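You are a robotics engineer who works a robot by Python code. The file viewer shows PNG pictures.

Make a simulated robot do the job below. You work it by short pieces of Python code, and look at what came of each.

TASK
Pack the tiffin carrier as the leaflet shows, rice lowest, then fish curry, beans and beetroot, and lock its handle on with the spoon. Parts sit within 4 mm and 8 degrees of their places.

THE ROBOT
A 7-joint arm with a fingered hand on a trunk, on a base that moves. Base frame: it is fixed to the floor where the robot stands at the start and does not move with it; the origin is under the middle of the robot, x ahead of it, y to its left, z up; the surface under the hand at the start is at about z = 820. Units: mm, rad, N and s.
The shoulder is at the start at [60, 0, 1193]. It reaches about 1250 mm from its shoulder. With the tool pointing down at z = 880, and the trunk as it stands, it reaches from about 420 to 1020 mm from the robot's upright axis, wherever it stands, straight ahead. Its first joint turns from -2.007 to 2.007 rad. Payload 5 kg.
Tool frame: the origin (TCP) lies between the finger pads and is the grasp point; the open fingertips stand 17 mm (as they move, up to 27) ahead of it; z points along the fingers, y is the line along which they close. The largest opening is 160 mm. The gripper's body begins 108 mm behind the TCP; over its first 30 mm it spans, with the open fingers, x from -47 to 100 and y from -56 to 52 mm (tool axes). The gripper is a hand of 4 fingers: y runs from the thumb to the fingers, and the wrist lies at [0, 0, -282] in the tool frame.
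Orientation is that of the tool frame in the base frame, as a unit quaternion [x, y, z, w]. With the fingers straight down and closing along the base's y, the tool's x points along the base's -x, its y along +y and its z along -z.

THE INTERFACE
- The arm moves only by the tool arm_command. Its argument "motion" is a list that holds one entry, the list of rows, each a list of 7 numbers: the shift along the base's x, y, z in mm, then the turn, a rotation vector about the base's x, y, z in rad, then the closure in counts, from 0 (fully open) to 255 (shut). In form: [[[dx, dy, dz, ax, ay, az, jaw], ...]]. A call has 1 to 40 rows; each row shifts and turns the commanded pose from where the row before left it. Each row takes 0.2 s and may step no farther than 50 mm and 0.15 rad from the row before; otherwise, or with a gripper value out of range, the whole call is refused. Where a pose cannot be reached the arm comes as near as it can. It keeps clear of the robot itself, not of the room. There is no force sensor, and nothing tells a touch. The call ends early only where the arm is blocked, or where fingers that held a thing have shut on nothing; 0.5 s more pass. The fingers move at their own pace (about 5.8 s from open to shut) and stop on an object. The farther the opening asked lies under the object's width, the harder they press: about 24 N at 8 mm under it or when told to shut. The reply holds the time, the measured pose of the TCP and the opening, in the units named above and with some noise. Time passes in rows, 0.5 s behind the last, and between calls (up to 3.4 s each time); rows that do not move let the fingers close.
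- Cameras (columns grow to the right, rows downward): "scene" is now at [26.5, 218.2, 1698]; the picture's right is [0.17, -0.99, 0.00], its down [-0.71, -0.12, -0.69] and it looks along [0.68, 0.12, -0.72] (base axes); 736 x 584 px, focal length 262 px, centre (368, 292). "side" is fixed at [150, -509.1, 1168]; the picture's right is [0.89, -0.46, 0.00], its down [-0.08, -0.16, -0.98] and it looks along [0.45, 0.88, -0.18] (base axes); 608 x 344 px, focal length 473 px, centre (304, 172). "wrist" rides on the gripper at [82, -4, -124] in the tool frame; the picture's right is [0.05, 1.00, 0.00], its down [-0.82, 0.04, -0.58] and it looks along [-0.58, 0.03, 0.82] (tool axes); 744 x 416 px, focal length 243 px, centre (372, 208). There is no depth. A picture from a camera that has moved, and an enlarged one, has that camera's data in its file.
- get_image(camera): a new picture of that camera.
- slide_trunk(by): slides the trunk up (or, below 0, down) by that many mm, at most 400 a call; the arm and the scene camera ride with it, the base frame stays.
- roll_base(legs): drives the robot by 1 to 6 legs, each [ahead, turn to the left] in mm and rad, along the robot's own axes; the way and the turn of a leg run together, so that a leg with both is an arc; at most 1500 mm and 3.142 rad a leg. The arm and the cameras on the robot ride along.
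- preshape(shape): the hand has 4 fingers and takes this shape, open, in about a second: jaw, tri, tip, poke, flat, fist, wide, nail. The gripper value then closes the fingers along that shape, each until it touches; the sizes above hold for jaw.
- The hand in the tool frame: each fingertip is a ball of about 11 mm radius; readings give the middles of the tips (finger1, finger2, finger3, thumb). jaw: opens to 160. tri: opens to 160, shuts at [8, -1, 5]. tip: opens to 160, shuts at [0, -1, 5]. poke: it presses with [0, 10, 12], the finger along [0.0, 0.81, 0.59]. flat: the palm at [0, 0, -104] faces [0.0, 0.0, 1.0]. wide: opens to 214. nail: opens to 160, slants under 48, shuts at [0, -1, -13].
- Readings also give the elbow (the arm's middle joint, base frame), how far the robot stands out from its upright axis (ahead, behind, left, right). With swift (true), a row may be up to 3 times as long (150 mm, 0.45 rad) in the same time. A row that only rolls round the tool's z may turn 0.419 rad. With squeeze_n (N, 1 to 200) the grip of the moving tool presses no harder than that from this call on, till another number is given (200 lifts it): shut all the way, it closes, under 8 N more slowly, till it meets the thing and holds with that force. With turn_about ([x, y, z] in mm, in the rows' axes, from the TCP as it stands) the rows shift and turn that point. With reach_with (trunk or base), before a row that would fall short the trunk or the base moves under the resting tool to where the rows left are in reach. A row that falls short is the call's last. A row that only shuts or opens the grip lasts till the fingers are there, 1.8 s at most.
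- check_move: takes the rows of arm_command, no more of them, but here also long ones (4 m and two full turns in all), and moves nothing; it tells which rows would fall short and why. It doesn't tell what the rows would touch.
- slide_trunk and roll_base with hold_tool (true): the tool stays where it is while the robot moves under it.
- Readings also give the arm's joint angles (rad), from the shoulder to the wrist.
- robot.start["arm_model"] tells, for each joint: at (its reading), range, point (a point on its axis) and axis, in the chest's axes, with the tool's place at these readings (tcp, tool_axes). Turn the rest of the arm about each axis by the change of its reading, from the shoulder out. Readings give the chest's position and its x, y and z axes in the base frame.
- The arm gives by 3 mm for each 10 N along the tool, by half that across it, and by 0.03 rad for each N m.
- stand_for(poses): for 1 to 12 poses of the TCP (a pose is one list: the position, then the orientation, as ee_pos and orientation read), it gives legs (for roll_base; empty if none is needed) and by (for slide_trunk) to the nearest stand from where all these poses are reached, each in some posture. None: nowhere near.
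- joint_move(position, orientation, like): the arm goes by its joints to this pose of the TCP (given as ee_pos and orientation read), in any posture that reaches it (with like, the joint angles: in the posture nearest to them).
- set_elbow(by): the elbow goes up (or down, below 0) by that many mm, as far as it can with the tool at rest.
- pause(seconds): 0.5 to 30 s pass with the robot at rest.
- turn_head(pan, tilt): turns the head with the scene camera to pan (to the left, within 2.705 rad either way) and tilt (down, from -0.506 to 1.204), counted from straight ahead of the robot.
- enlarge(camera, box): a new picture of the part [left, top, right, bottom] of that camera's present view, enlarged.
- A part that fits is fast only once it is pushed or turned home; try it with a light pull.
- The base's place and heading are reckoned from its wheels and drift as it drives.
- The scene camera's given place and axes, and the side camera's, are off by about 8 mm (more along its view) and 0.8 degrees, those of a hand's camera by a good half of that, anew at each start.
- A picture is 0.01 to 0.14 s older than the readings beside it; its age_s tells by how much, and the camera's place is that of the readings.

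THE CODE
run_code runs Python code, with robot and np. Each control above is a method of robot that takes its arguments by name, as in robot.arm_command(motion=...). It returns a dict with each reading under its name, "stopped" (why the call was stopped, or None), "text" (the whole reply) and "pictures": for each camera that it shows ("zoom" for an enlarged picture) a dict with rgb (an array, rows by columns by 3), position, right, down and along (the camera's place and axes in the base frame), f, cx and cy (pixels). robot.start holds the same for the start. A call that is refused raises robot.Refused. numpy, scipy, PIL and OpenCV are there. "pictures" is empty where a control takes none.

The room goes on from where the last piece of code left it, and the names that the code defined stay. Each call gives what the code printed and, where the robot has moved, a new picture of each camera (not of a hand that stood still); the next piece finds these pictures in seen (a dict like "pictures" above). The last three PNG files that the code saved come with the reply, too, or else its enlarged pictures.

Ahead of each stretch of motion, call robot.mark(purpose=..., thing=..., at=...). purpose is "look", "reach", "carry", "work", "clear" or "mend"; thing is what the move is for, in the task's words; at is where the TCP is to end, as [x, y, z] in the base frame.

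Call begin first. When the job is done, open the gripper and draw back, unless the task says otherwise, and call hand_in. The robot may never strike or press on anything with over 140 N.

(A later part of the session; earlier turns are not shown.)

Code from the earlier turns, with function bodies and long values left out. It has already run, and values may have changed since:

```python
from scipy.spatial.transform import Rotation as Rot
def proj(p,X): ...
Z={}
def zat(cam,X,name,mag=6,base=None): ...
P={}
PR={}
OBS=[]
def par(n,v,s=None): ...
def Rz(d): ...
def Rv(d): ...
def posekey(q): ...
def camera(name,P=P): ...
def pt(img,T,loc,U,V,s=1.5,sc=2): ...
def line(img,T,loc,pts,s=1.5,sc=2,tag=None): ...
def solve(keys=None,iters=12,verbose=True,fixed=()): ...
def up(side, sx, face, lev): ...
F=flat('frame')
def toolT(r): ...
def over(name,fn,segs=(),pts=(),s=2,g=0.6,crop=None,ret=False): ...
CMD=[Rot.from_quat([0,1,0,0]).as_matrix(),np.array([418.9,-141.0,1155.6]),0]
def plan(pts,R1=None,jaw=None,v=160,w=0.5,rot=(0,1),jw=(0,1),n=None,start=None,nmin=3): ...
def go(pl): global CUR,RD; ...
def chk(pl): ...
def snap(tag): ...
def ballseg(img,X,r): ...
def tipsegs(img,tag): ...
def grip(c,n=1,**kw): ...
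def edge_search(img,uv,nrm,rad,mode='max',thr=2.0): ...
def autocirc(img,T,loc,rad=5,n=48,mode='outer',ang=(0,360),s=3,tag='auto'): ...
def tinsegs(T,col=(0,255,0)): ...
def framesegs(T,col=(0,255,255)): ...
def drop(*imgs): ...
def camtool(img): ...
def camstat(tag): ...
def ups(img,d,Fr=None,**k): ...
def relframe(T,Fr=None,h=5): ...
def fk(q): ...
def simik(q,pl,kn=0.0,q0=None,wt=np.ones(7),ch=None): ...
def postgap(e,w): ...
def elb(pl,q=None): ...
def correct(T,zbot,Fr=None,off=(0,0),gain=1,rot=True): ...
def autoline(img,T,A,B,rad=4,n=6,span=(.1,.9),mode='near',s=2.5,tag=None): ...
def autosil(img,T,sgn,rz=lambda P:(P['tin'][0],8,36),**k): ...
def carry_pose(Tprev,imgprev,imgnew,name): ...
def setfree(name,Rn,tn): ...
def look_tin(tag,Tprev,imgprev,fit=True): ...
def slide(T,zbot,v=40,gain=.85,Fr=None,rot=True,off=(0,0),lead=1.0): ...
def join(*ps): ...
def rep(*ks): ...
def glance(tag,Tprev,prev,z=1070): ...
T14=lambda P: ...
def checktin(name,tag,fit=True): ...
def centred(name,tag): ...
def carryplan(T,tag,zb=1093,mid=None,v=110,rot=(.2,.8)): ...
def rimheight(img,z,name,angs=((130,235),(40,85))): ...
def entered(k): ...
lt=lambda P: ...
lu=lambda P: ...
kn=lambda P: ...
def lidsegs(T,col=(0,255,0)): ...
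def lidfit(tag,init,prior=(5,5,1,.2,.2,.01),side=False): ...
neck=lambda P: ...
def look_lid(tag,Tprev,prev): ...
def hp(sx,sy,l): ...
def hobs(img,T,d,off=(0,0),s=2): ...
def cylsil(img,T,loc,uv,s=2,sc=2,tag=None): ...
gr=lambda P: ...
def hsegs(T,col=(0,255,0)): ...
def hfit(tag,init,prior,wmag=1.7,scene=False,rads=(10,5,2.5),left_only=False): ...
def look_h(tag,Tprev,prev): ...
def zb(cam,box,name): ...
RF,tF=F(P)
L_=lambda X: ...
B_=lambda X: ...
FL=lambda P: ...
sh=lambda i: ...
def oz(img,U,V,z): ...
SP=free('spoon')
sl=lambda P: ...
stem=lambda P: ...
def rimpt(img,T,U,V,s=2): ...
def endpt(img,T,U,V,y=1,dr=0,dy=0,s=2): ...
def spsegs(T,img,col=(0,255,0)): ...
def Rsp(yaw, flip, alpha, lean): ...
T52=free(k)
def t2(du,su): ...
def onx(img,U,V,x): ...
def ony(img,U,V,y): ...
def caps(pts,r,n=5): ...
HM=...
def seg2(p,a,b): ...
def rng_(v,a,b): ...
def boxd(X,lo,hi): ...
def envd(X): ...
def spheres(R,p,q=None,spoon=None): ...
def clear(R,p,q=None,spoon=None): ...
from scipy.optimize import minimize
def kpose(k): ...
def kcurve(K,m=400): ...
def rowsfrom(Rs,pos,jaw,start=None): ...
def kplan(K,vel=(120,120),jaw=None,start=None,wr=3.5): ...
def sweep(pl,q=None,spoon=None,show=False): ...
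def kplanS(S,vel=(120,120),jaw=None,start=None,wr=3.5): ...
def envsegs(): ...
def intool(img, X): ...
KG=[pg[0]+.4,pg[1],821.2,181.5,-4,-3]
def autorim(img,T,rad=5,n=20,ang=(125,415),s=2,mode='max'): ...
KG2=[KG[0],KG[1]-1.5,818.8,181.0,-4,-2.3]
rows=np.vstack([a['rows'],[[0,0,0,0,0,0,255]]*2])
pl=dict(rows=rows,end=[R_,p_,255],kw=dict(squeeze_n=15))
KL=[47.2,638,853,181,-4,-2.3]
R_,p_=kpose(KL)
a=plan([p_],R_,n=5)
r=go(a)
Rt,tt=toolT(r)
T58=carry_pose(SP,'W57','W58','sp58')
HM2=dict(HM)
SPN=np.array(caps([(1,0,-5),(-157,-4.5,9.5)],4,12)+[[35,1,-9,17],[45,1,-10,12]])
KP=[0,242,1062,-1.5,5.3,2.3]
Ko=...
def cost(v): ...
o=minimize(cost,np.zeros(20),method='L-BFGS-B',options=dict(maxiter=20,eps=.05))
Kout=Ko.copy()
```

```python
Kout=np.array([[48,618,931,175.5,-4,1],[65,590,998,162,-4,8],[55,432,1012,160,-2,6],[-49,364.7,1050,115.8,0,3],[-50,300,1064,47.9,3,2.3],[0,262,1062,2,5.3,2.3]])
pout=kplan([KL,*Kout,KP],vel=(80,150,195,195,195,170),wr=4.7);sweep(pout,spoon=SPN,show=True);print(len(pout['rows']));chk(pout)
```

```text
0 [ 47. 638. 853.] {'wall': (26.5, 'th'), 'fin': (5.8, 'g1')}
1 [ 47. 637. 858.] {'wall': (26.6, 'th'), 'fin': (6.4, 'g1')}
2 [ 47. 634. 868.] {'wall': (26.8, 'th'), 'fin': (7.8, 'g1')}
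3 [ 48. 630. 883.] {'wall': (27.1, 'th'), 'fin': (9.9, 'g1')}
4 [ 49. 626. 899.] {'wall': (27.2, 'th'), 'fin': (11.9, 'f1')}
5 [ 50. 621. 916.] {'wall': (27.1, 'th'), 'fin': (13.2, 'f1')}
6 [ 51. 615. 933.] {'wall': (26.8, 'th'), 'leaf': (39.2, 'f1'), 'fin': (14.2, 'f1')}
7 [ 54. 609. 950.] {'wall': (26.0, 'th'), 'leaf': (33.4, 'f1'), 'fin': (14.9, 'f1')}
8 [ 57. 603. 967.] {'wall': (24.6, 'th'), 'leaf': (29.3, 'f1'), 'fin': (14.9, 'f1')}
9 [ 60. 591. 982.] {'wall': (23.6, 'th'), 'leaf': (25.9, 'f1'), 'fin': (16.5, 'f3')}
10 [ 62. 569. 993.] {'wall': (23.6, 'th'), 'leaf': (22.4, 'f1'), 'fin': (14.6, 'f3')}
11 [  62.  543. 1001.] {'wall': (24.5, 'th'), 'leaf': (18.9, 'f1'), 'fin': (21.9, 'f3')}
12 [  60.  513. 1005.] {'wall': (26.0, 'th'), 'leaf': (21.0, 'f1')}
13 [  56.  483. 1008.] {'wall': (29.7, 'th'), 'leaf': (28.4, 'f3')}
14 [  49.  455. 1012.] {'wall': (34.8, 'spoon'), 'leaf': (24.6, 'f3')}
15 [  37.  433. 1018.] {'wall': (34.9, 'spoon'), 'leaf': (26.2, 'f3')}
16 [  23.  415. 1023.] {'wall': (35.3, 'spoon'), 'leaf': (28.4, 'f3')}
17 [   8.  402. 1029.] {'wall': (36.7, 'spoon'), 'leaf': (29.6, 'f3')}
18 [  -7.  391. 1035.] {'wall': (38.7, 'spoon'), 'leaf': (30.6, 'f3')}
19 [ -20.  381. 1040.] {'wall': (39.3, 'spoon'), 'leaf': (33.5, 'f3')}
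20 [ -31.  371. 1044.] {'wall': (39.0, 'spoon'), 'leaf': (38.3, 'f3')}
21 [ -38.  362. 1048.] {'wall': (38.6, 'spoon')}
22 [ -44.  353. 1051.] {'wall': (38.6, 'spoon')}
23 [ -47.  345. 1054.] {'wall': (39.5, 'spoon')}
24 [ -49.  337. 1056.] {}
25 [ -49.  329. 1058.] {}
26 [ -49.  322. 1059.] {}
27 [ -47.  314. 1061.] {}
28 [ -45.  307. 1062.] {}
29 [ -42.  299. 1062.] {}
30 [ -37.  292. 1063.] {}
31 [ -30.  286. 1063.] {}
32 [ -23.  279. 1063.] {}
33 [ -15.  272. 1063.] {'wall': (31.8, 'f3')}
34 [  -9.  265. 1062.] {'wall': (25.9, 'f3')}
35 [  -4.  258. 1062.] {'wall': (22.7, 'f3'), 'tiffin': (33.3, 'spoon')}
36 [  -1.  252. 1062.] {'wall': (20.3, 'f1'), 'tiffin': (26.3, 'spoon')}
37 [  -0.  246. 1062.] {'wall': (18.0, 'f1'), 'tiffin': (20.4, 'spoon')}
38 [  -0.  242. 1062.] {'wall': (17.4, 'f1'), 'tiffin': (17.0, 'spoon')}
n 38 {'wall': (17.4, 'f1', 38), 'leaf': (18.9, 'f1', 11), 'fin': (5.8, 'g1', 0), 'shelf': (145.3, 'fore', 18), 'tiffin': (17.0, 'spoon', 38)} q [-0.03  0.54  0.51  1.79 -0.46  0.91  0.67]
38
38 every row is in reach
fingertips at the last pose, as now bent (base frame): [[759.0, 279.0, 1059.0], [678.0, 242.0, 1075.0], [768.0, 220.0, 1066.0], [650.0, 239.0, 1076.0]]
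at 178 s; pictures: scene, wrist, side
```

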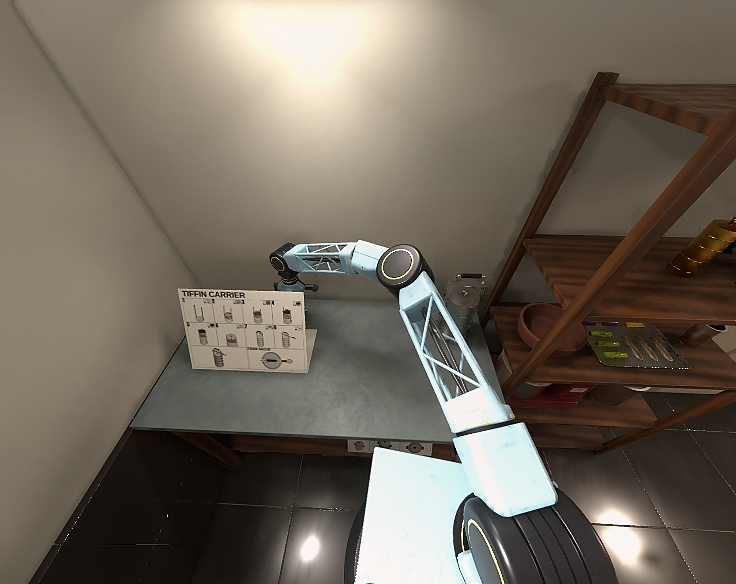

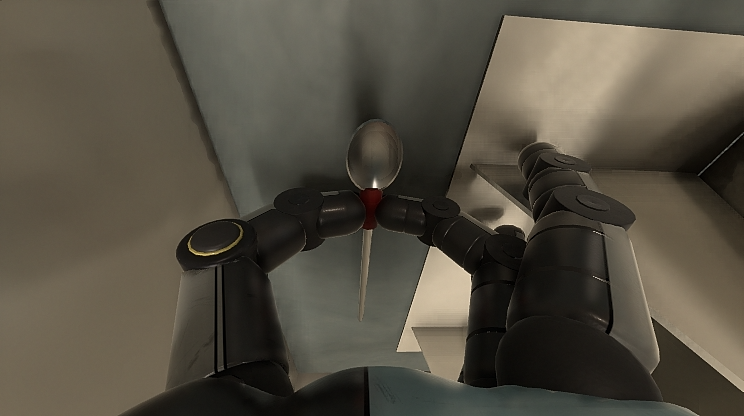

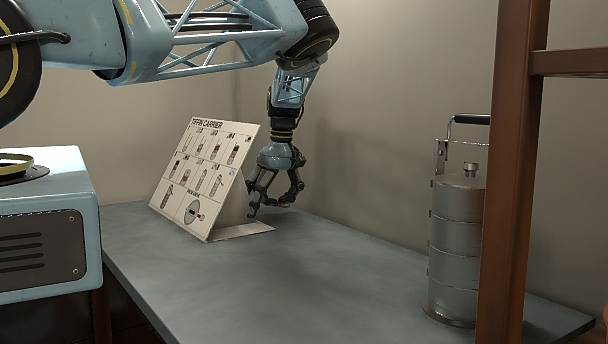

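```python
robot.mark(purpose='carry',thing='spoon',at=pout['end'][1].tolist())
r=go(pout);snap('59')
Rt,tt=toolT(r)
T59=carry_pose(SP,'W57','W59','sp59')
zat('side',B_([0,165,1068]),'d_59',mag=5);zat('wrist',B_([0,80,1068]),'w_59t',mag=7);zat('wrist',tt+[0,0,0],'w_59',mag=2);zat('scene',B_([0,165,1068]),'s_59',mag=8)
over('d_59','z1.png',spsegs(T59,'d_59'),g=.55);over('w_59t','z2.png',hsegs(T52),g=.55);over('s_59','z3.png',spsegs(T59,'s_59'),g=.55)
```

```text
t 185.9 stopped None pos [ 668.3  239.8 1062.6] err [-0.1  -0.43  0.6 ] rot err deg [0.06 0.13 0.21] w 4.6
 tips [[30.1, 95.0, 4.4], [-0.5, 11.6, -11.8], [-30.3, 95.0, 4.6], [0.2, -17.0, -13.8]] q [-0.03, 0.543, 0.511, 1.794, -0.454, 0.909, 0.66] elbow [351.6, 30.1, 1598.3] chest [-0.1, 0.6, 1191.4]
at 186 s; pictures: scene, wrist, side, z1.png, z2.png, z3.png
```

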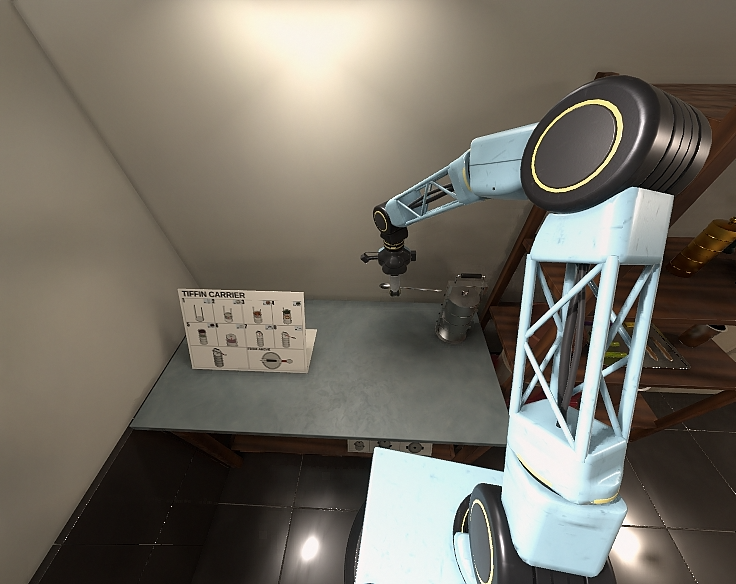

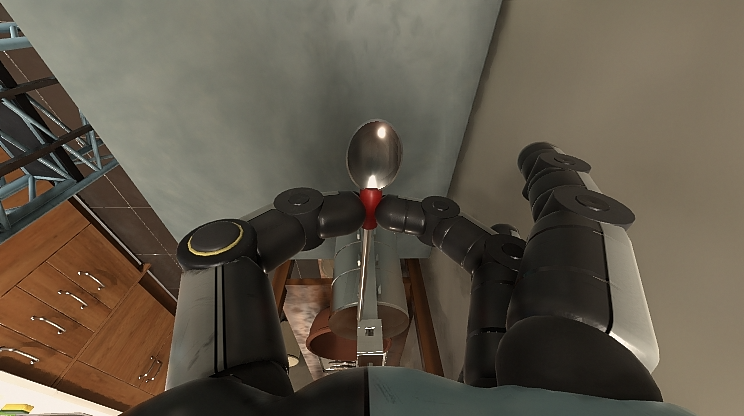

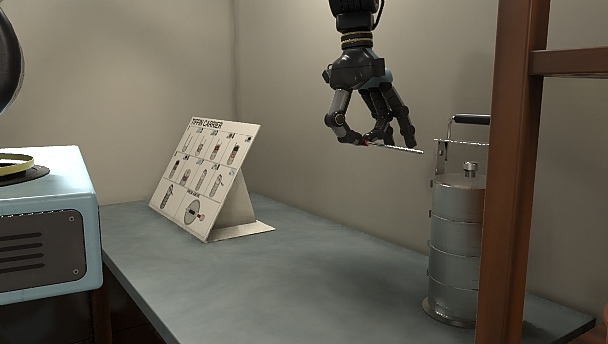

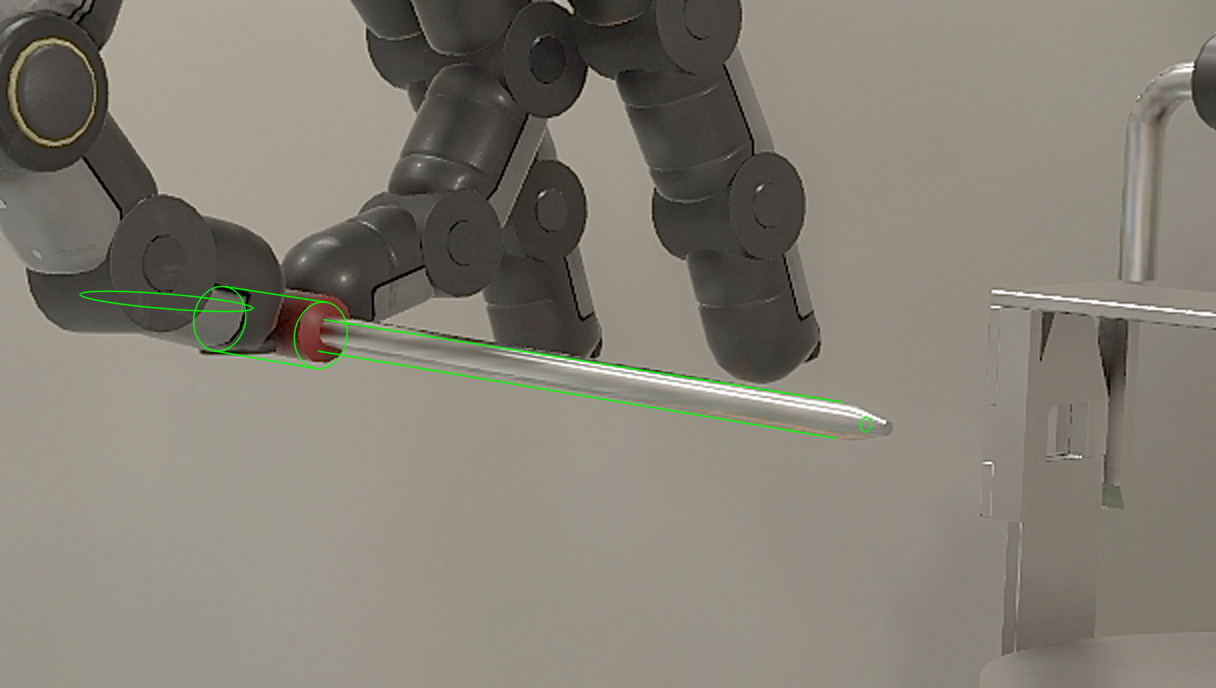

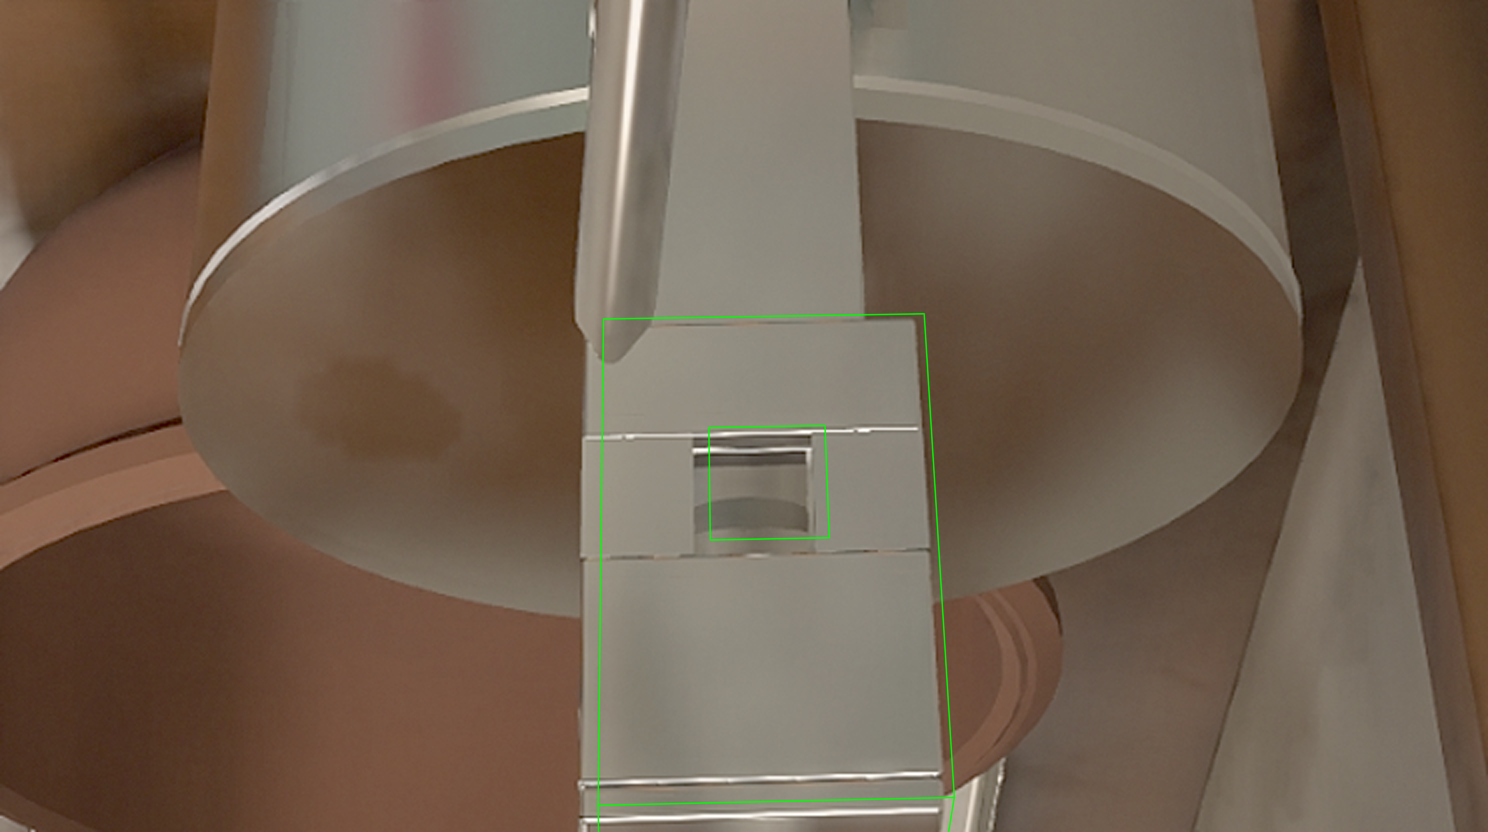

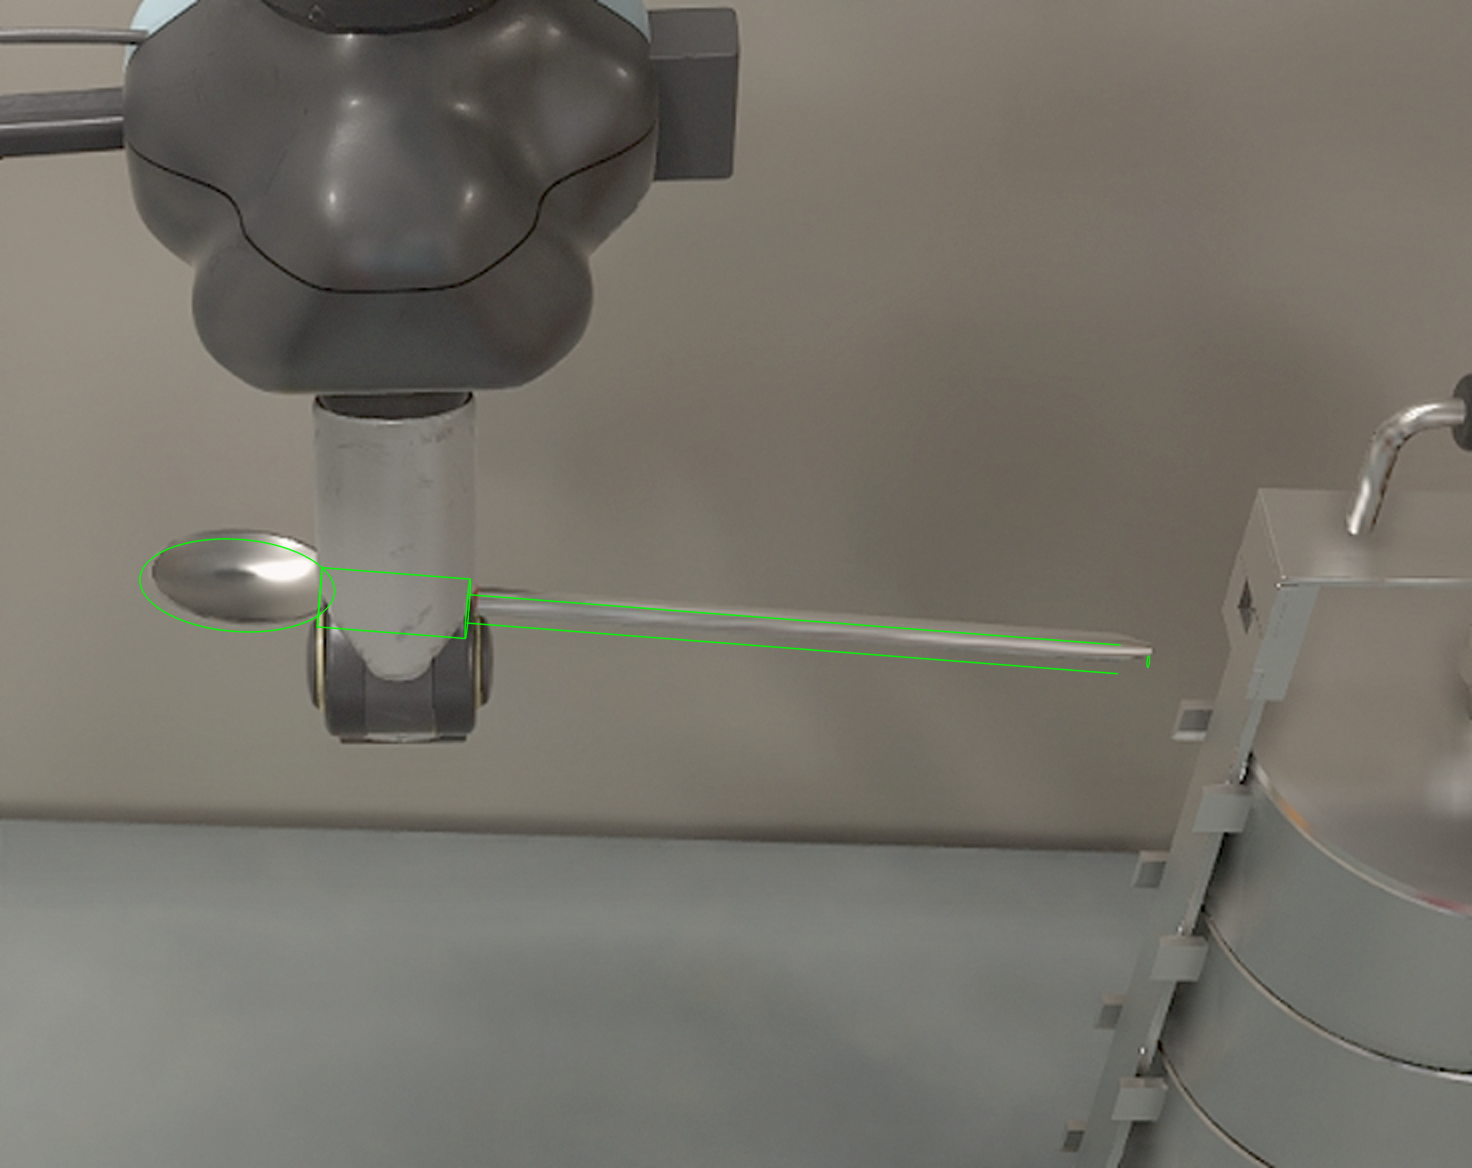

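```python
PR['sp59']=(P['sp59'].copy(),np.array([4,4,4,3,8,3]))
tip=lambda P:[0,P['sd'][3],0]
T=T59
pt('d_59',T,tip,888,428);cylsil('d_59',T,stem,[(835,404),(830,438)],s=1.5);cylsil('d_59',T,stem,[(420,335),(416,366)],s=1.5)
pt('w_59t',T,tip,611,348);cylsil('w_59t',T,stem,[(598,20),(686,20)]);cylsil('w_59t',T,stem,[(575,290),(658,290)])
pt('s_59',T,tip,1152,651);cylsil('s_59',T,stem,[(1100,633),(1098,660)]);cylsil('s_59',T,stem,[(500,589),(498,618)])
for uv in [(152,570),(240,529),(255,622)]: rimpt('s_59',T,*uv)
# handle in these views
pt('w_59t',T52,hp(-1,1,'hb'),693,437);pt('w_59t',T52,hp(1,1,'hb'),812,434);pt('w_59t',T52,hp(-1,1,'ht'),694,554);pt('w_59t',T52,hp(1,1,'ht'),816,552)
line('w_59t',F,lambda P:(up(1,1,1,'sh')(P),np.array(up(1,1,1,'sh')(P))-[0,0,50]),[(853,60),(864,310)])
pt('w_59t',T52,hp(1,1,'bot'),915,320,s=3)
pt('s_59',T52,hp(1,1,'top'),1259,489);pt('s_59',T52,hp(-1,1,'top'),1281,578);pt('s_59',T52,lambda P:(np.array(hp(1,1,'ht')(P))+hp(-1,1,'hb')(P))/2,1246,606)
pt('d_59',T52,hp(-1,1,'top'),992,289);pt('d_59',T52,hp(-1,1,'bot'),981,516)
kk=['sp59','hh52',posekey(Z['w_59']),posekey(Z['s_59'])];PR['hh52']=(P['hh51'].copy(),np.array([.6,.6,.3,.2,.6,.3]))
solve(kk)
for rad in (7,3): autorim('w_59',T,rad,mode='outer');solve(kk+['sd'],verbose=4)
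rep(*kk,'sd');print(P['hd'])
def sprel(T):
    R,t=T(P);a,b=L_(t),L_(R@tip(P)+t);d=(b-a)/np.linalg.norm(b-a);n=RF.T@R[:,2]
    print('sleeve',a,'tip',b,'yaw %.2f pitch %.2f roll %.1f'%(np.degrees(np.arctan2(d[0],-d[1])),np.degrees(np.arcsin(d[2])),np.degrees(np.arctan2(n[0],n[2]))));return a,b
sprel(T)
Rh,th_=T52(P)
for sy in (1,-1): print('handle hole',L_(Rh@((np.array(hp(1,sy,'ht')(P))+hp(-1,sy,'hb')(P))/2)+th_))
over('d_59','z1.png',spsegs(T59,'d_59')+hsegs(T52)+framesegs(F),g=.55);over('w_59t','z2.png',hsegs(T52)+spsegs(T59,'w_59t')+framesegs(F),g=.55);over('w_59','z3.png',spsegs(T59,'w_59'),g=.55)
```

```text
{'d_59': (0.7, 1.2), 'w_59t': (1.03, 2.0), 's_59': (0.94, 2.3)}
{'d_59': (0.77, 1.3), 'w_59t': (1.01, 2.1), 's_59': (1.21, 4.0), 'w_59': (1.0, 1.9)}
{'d_59': (0.75, 1.3), 'w_59t': (1.02, 2.1), 's_59': (1.19, 3.9), 'w_59': (1.1, 2.2)}
sp59 [ 665.63  239.3  1067.7     0.18    7.14 -175.27] +- [0.22 0.26 0.22 0.12 1.03 0.08]
hh52 [ 700.67    0.28 1054.6    -0.15   -0.12    7.59] +- [0.28 0.21 0.19 0.16 0.3  0.25]
n_wrist_648.6_330.2_1178.7 [ 0.19  0.36 -0.13  0.01 -0.    0.  ] +- [0.32 0.31 0.32 0.06 0.07 0.06]
n_scene_26.7_218.3_1698.5 [-0.17 -0.03  0.07 -0.05  0.04  0.02] +- [0.48 0.47 0.48 0.05 0.03 0.05]
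sd [  6.34  15.74   2.98 158.08 -33.45  20.76  14.63   1.74] +- [0.06 0.12 0.04 0.2  0.11 0.09 0.06 0.13]
[13.12 62.57 35.96 33.69  4.63  8.85 17.43 54.33 70.63  7.72 33.  ]
sleeve [  -2.86  241.44 1067.7 ] tip [ -10.8    83.57 1065.57] yaw -2.88 pitch -0.77 roll 7.1
handle hole [   0.35   62.49 1067.56]
handle hole [   0.4   -62.65 1067.93]
at 186 s; pictures: z1.png, z2.png, z3.png
```

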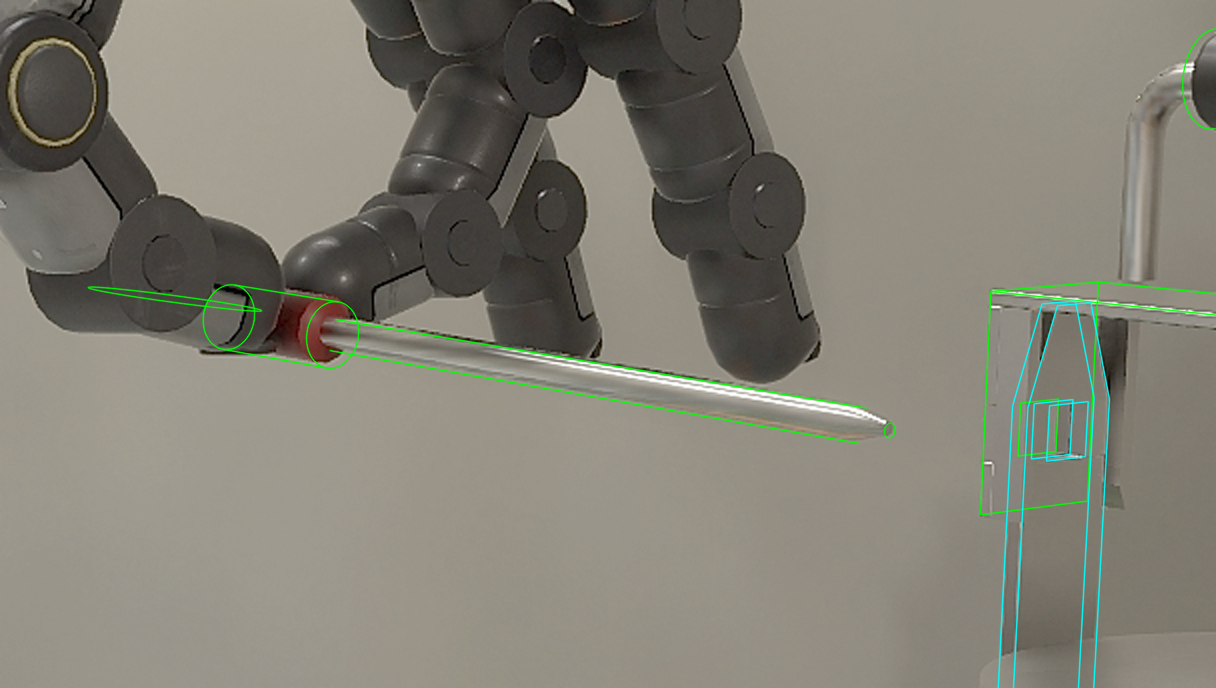

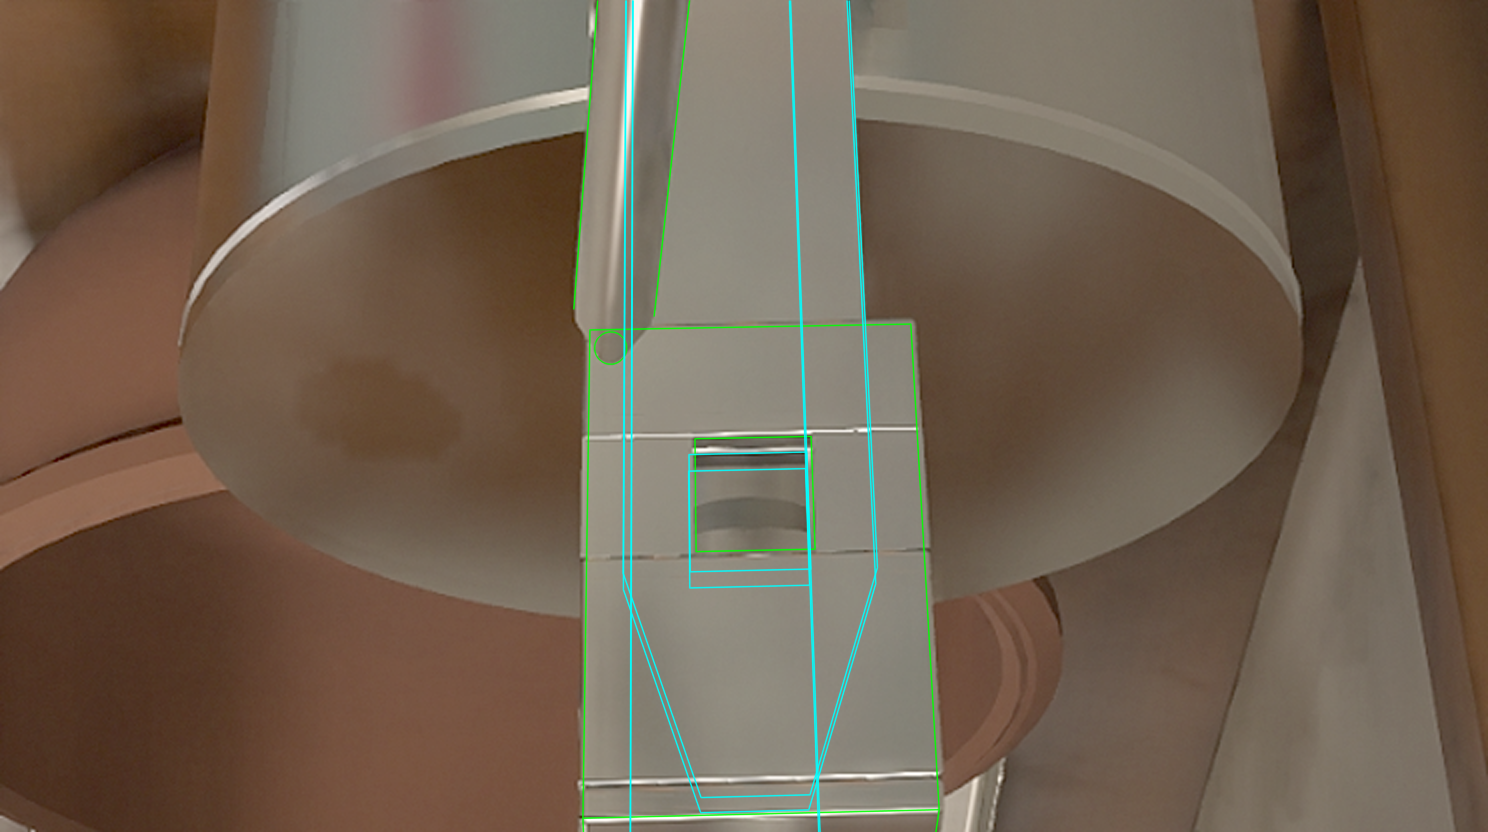

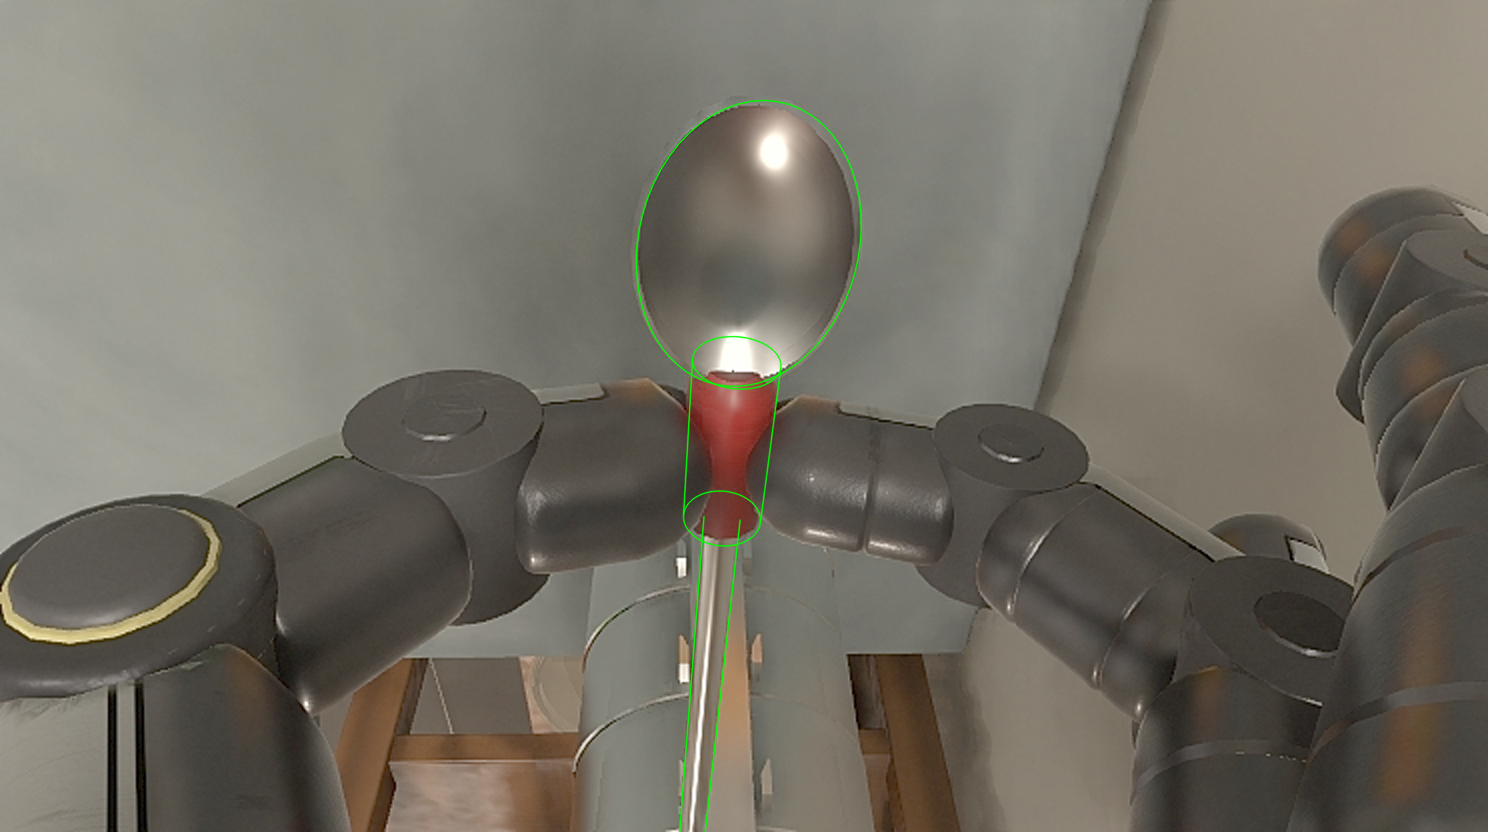

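```python
Rs_,ts_=T59(P);bc=ts_+Rs_@[0,-28,0]
zat('wrist',bc,'w_59b',mag=4.2);zat('scene',bc,'s_59b',mag=20);zat('side',ts_+Rs_@[0,20,0],'d_59b',mag=14)
over('w_59b','z1.png',g=.6);over('s_59b','z2.png',g=.6,crop=(200,300,1300,900));over('d_59b','z3.png',g=.5)
```

```text
at 186 s; pictures: z1.png, z2.png, z3.png
```

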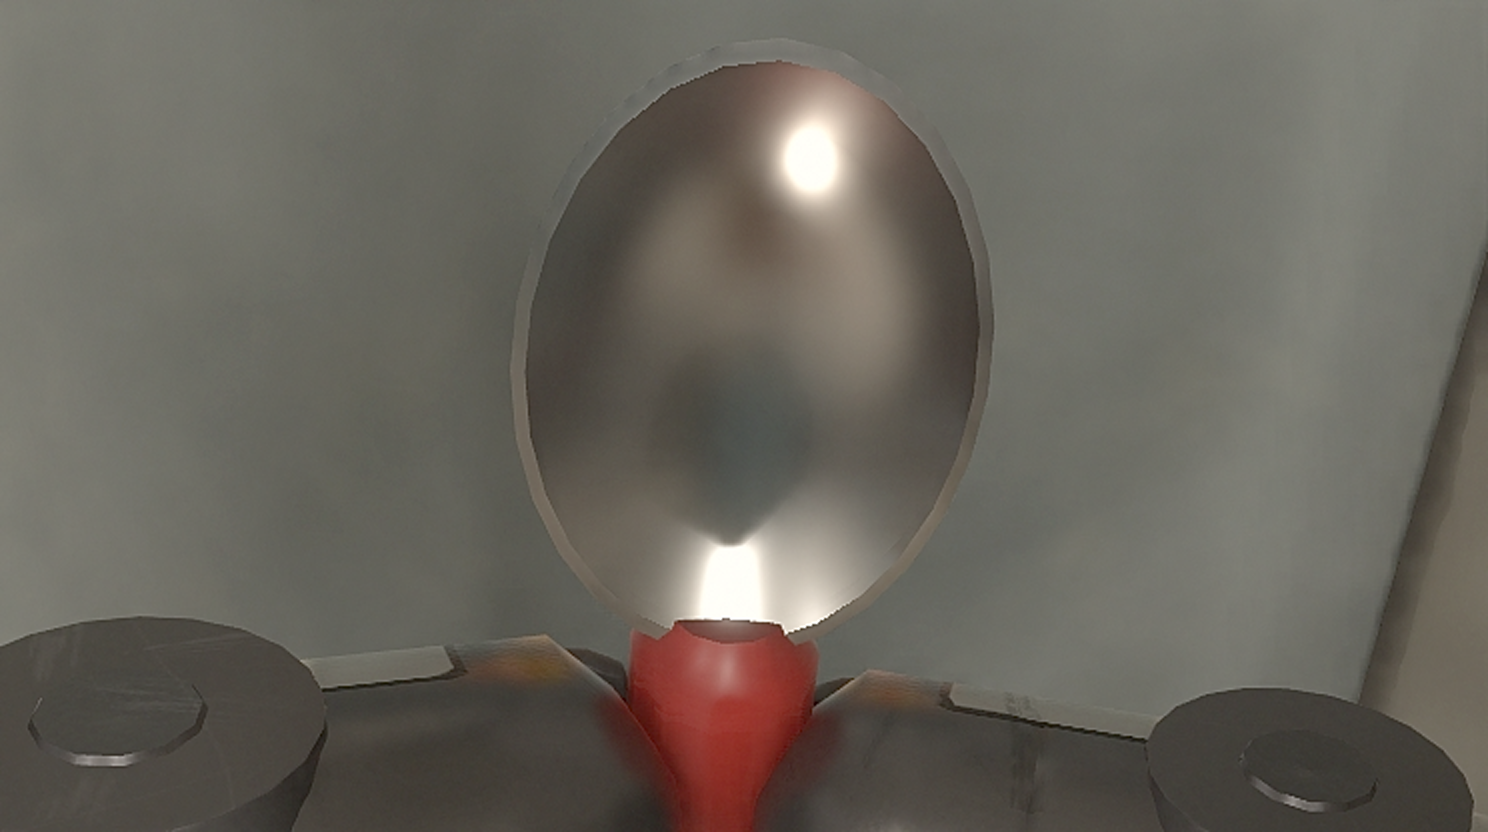

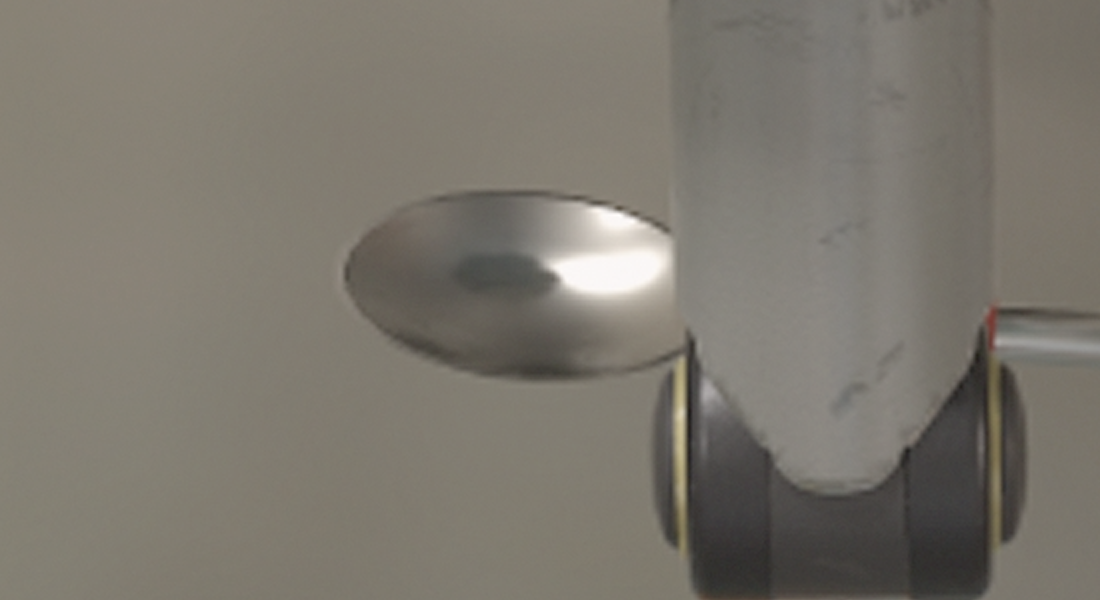

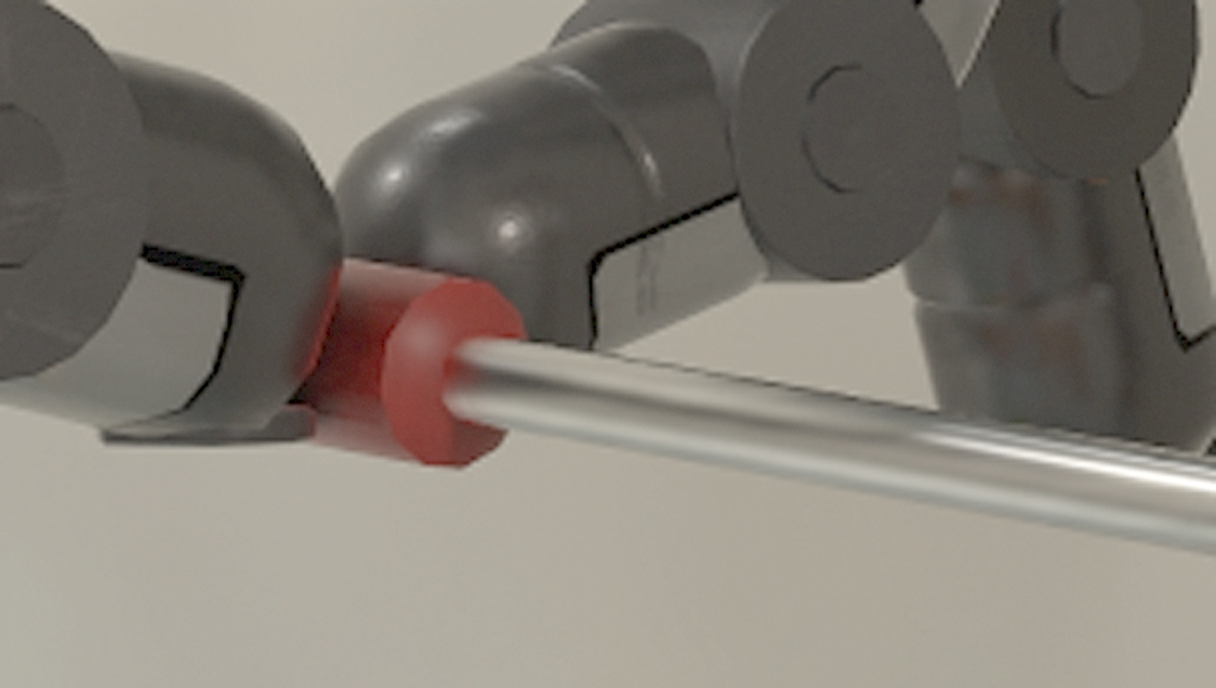

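```python
par('si',[19.5,13.8],[.5,.5])
def autoin(img,T,rad=5,n=20,ang=(125,415),s=2,mode='max'):
    OBS[:]=[o for o in OBS if not(o['img']==img and o.get('tag')=='rin')]
    R,t=T(P);d=P['sd'];cm=camera(img);a=np.radians(np.linspace(*ang,n))
    E=lambda a,P=P:np.column_stack([P['si'][1]*np.cos(a),P['sd'][4]+P['si'][0]*np.sin(a),a*0+P['sd'][7]])
    for a_ in a:
        uv=proj(cm,E(np.array([a_,a_+.01]))@R.T+t);tn=uv[1]-uv[0];nr=np.array([tn[1],-tn[0]])/np.linalg.norm(tn)
        if nr@(uv[0]-proj(cm,R@[0,d[4],d[7]]+t))<0: nr=-nr
        e=edge_search(img,uv[:1],nr[None],rad,mode)
        if len(e): line(img,T,lambda P,a_=a_:tuple(E(np.array([a_-.01,a_+.01]),P)),e,s=s,sc=1,tag='rin')
OBS[:]=[o for o in OBS if not(o['img'] in('w_59','w_56') and o.get('tag')=='rim') and not(o['img']=='s_59' and o['t']=='l' and o['uv'][0][0]<140)]
for uv in [(511,365),(993,315),(775,38),(605,128),(915,112),(555,560),(925,545)]: rimpt('w_59b',T,*uv)
cylsil('w_59b',T,sl,[(628,665),(817,665)]);cylsil('w_59',T,stem,[(697,560),(735,560)]);endpt('w_59b',T,730,643,-1,dr=-1.5,s=4)
cylsil('d_59b',T,stem,[(560,343),(548,430)],s=3);cylsil('d_59b',T,stem,[(1150,447),(1135,538)],s=3);cylsil('d_59b',T,sl,[(430,271),(400,458)],s=3)
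solve(kk,verbose=False)
for rad in (6,3):
    autoin('w_59b',T,rad);autoin('s_59b',T,rad,ang=(150,390),s=3);autoin('w_55a',SP,3);solve(kk+['sd','si','spoon'],verbose=8)
rep(*kk,'sd','si','spoon');sprel(T)
def insegs(T):
    R,t=T(P);a=np.linspace(0,2*np.pi,61);return [(np.column_stack([P['si'][1]*np.cos(a),P['sd'][4]+P['si'][0]*np.sin(a),a*0+P['sd'][7]])@R.T+t,(255,255,0))]
over('w_59b','z1.png',spsegs(T,'w_59b')+insegs(T),g=.6);over('s_59b','z2.png',spsegs(T,'s_59b')+insegs(T),g=.6,crop=(200,300,1300,900))
```

```text
{'w_56': (1.04, 1.6), 'd_59': (1.29, 2.7), 'w_59t': (0.98, 2.0), 's_59': (0.61, 1.7), 'w_59b': (1.48, 5.8), 'w_59': (0.8, 1.1), 'd_59b': (1.23, 2.2), 's_59b': (1.18, 2.5)}
{'w_56': (1.05, 1.6), 'd_59': (1.29, 2.7), 'w_59t': (0.99, 2.0), 's_59': (0.61, 1.7), 'w_59b': (1.13, 3.8), 'w_59': (0.82, 1.1), 'd_59b': (1.22, 2.1), 's_59b': (0.82, 1.5)}
sp59 [ 665.26  239.61 1068.74    1.11   -0.1  -175.17] +- [0.2  0.28 0.11 0.07 0.45 0.07]
hh52 [ 700.68    0.33 1054.63   -0.15   -0.08    7.58] +- [0.28 0.21 0.19 0.16 0.29 0.25]
n_wrist_648.6_330.2_1178.7 [ 0.22 -0.21 -0.21  0.03 -0.    0.02] +- [0.31 0.28 0.28 0.06 0.07 0.06]
n_scene_26.7_218.3_1698.5 [-0.08 -0.01  0.06 -0.01  0.02 -0.02] +- [0.47 0.47 0.47 0.05 0.03 0.04]
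sd [  6.38  15.75   2.97 158.19 -33.37  20.98  14.59   1.76] +- [0.05 0.12 0.04 0.28 0.18 0.09 0.06 0.2 ]
si [19.88 13.67] +- [0.07 0.05]
spoon [663.3  639.34 826.53  -1.04  -2.51   5.96] +- [0.03 0.16 0.14 0.11 0.54 0.03]
sleeve [  -3.19  241.8  1068.74] tip [ -10.72   83.81 1065.69] yaw -2.73 pitch -1.10 roll -0.2
at 186 s; pictures: z1.png, z2.png
```

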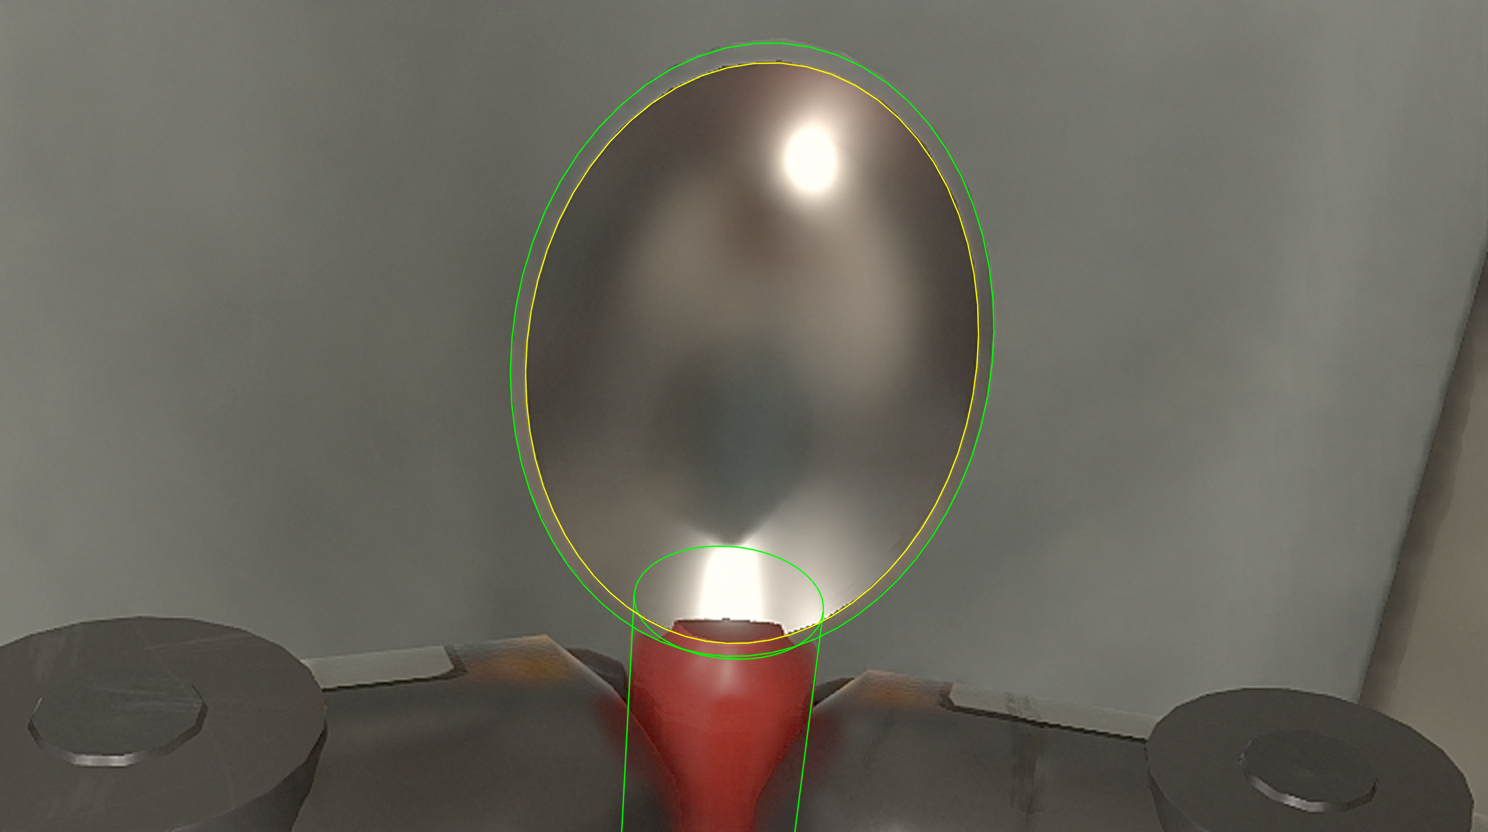

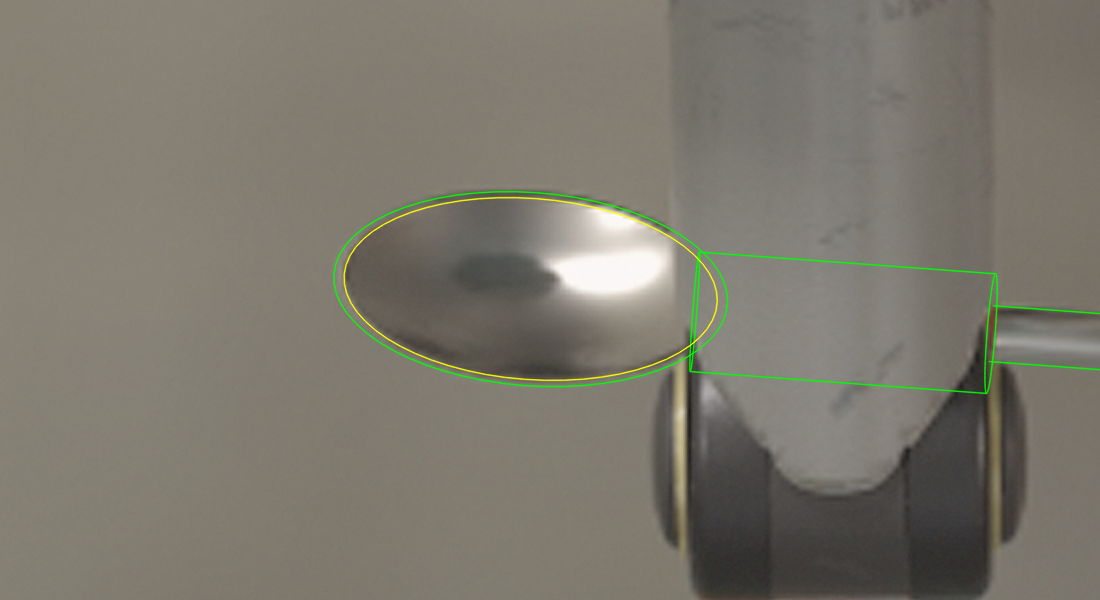

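```python
def sptarget(T,ytip,x=0.2,z=1067.7,roll=1.0,rotgain=1.,gain=1.):
    R,t=T(P);Rd=RF@Rv([0,roll,0])@Rz(180);M=Rot.from_rotvec(rotgain*Rot.from_matrix(Rd@R.T).as_rotvec()).as_matrix()
    tp=R@tip(P)+t;l=L_(tp);tg=B_([l[0]+gain*(x-l[0]),ytip,l[2]+gain*(z-l[2])]);return M@CMD[0],tg+M@(CMD[1]-tp)
Rn,pn=sptarget(T59,66.5)
a=plan([pn+RF@[0,8,0],pn],Rn,rot=(0,.7),n=6);sweep(a)
robot.mark(purpose='carry',thing='spoon',at=pn.tolist())
r=go(a);snap('60')
def splook(tag,Tp,prev,yv,ms=10):
    k='sp'+tag;T=carry_pose(Tp,'W'+prev,'W'+tag,k);PR[k]=(P[k].copy(),np.array([1,1,1,.5,.5,.5]));sprel(T)
    zat('side',B_([0,max(yv,0),1068]),'d_'+tag,mag=ms);zat('wrist',B_([0,max(yv,55),1066]),'w_'+tag,mag=7);zat('scene',B_([0,yv,1068]),'s_'+tag,mag=14)
    over('d_'+tag,'z1.png',spsegs(T,'d_'+tag),g=.55);over('w_'+tag,'z2.png',spsegs(T,'w_'+tag),g=.55);over('s_'+tag,'z3.png',spsegs(T,'s_'+tag),g=.55);return T
T60=splook('60',T59,'59',70)
```

```text
n 6 {'wall': (15.3, 'f1', 6), 'leaf': (208.9, 'cam', 0), 'fin': (312.2, 'cam', 0), 'shelf': (205.2, 'fore', 6), 'tiffin': (141.0, 'g3', 6)} q [-0.01  0.55  0.51  1.78 -0.47  0.94  0.6 ]
t 187.6 stopped None pos [ 672.9  223.4 1059.5] err [-0.95 -0.32 -1.39] rot err deg [-0.05  0.16 -0.02] w 4.6
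 tips [[30.1, 95.0, 4.4], [-0.5, 11.6, -11.8], [-30.3, 95.0, 4.6], [0.2, -17.0, -13.8]] q [-0.014, 0.553, 0.51, 1.784, -0.468, 0.935, 0.599] elbow [354.8, 27.5, 1597.2] chest [-0.2, 0.8, 1191.4]
sleeve [   0.13  225.38 1066.53] tip [  -0.18   67.19 1067.32] yaw -0.11 pitch 0.28 roll 1.0
at 188 s; pictures: scene, wrist, side, z1.png, z2.png, z3.png
```

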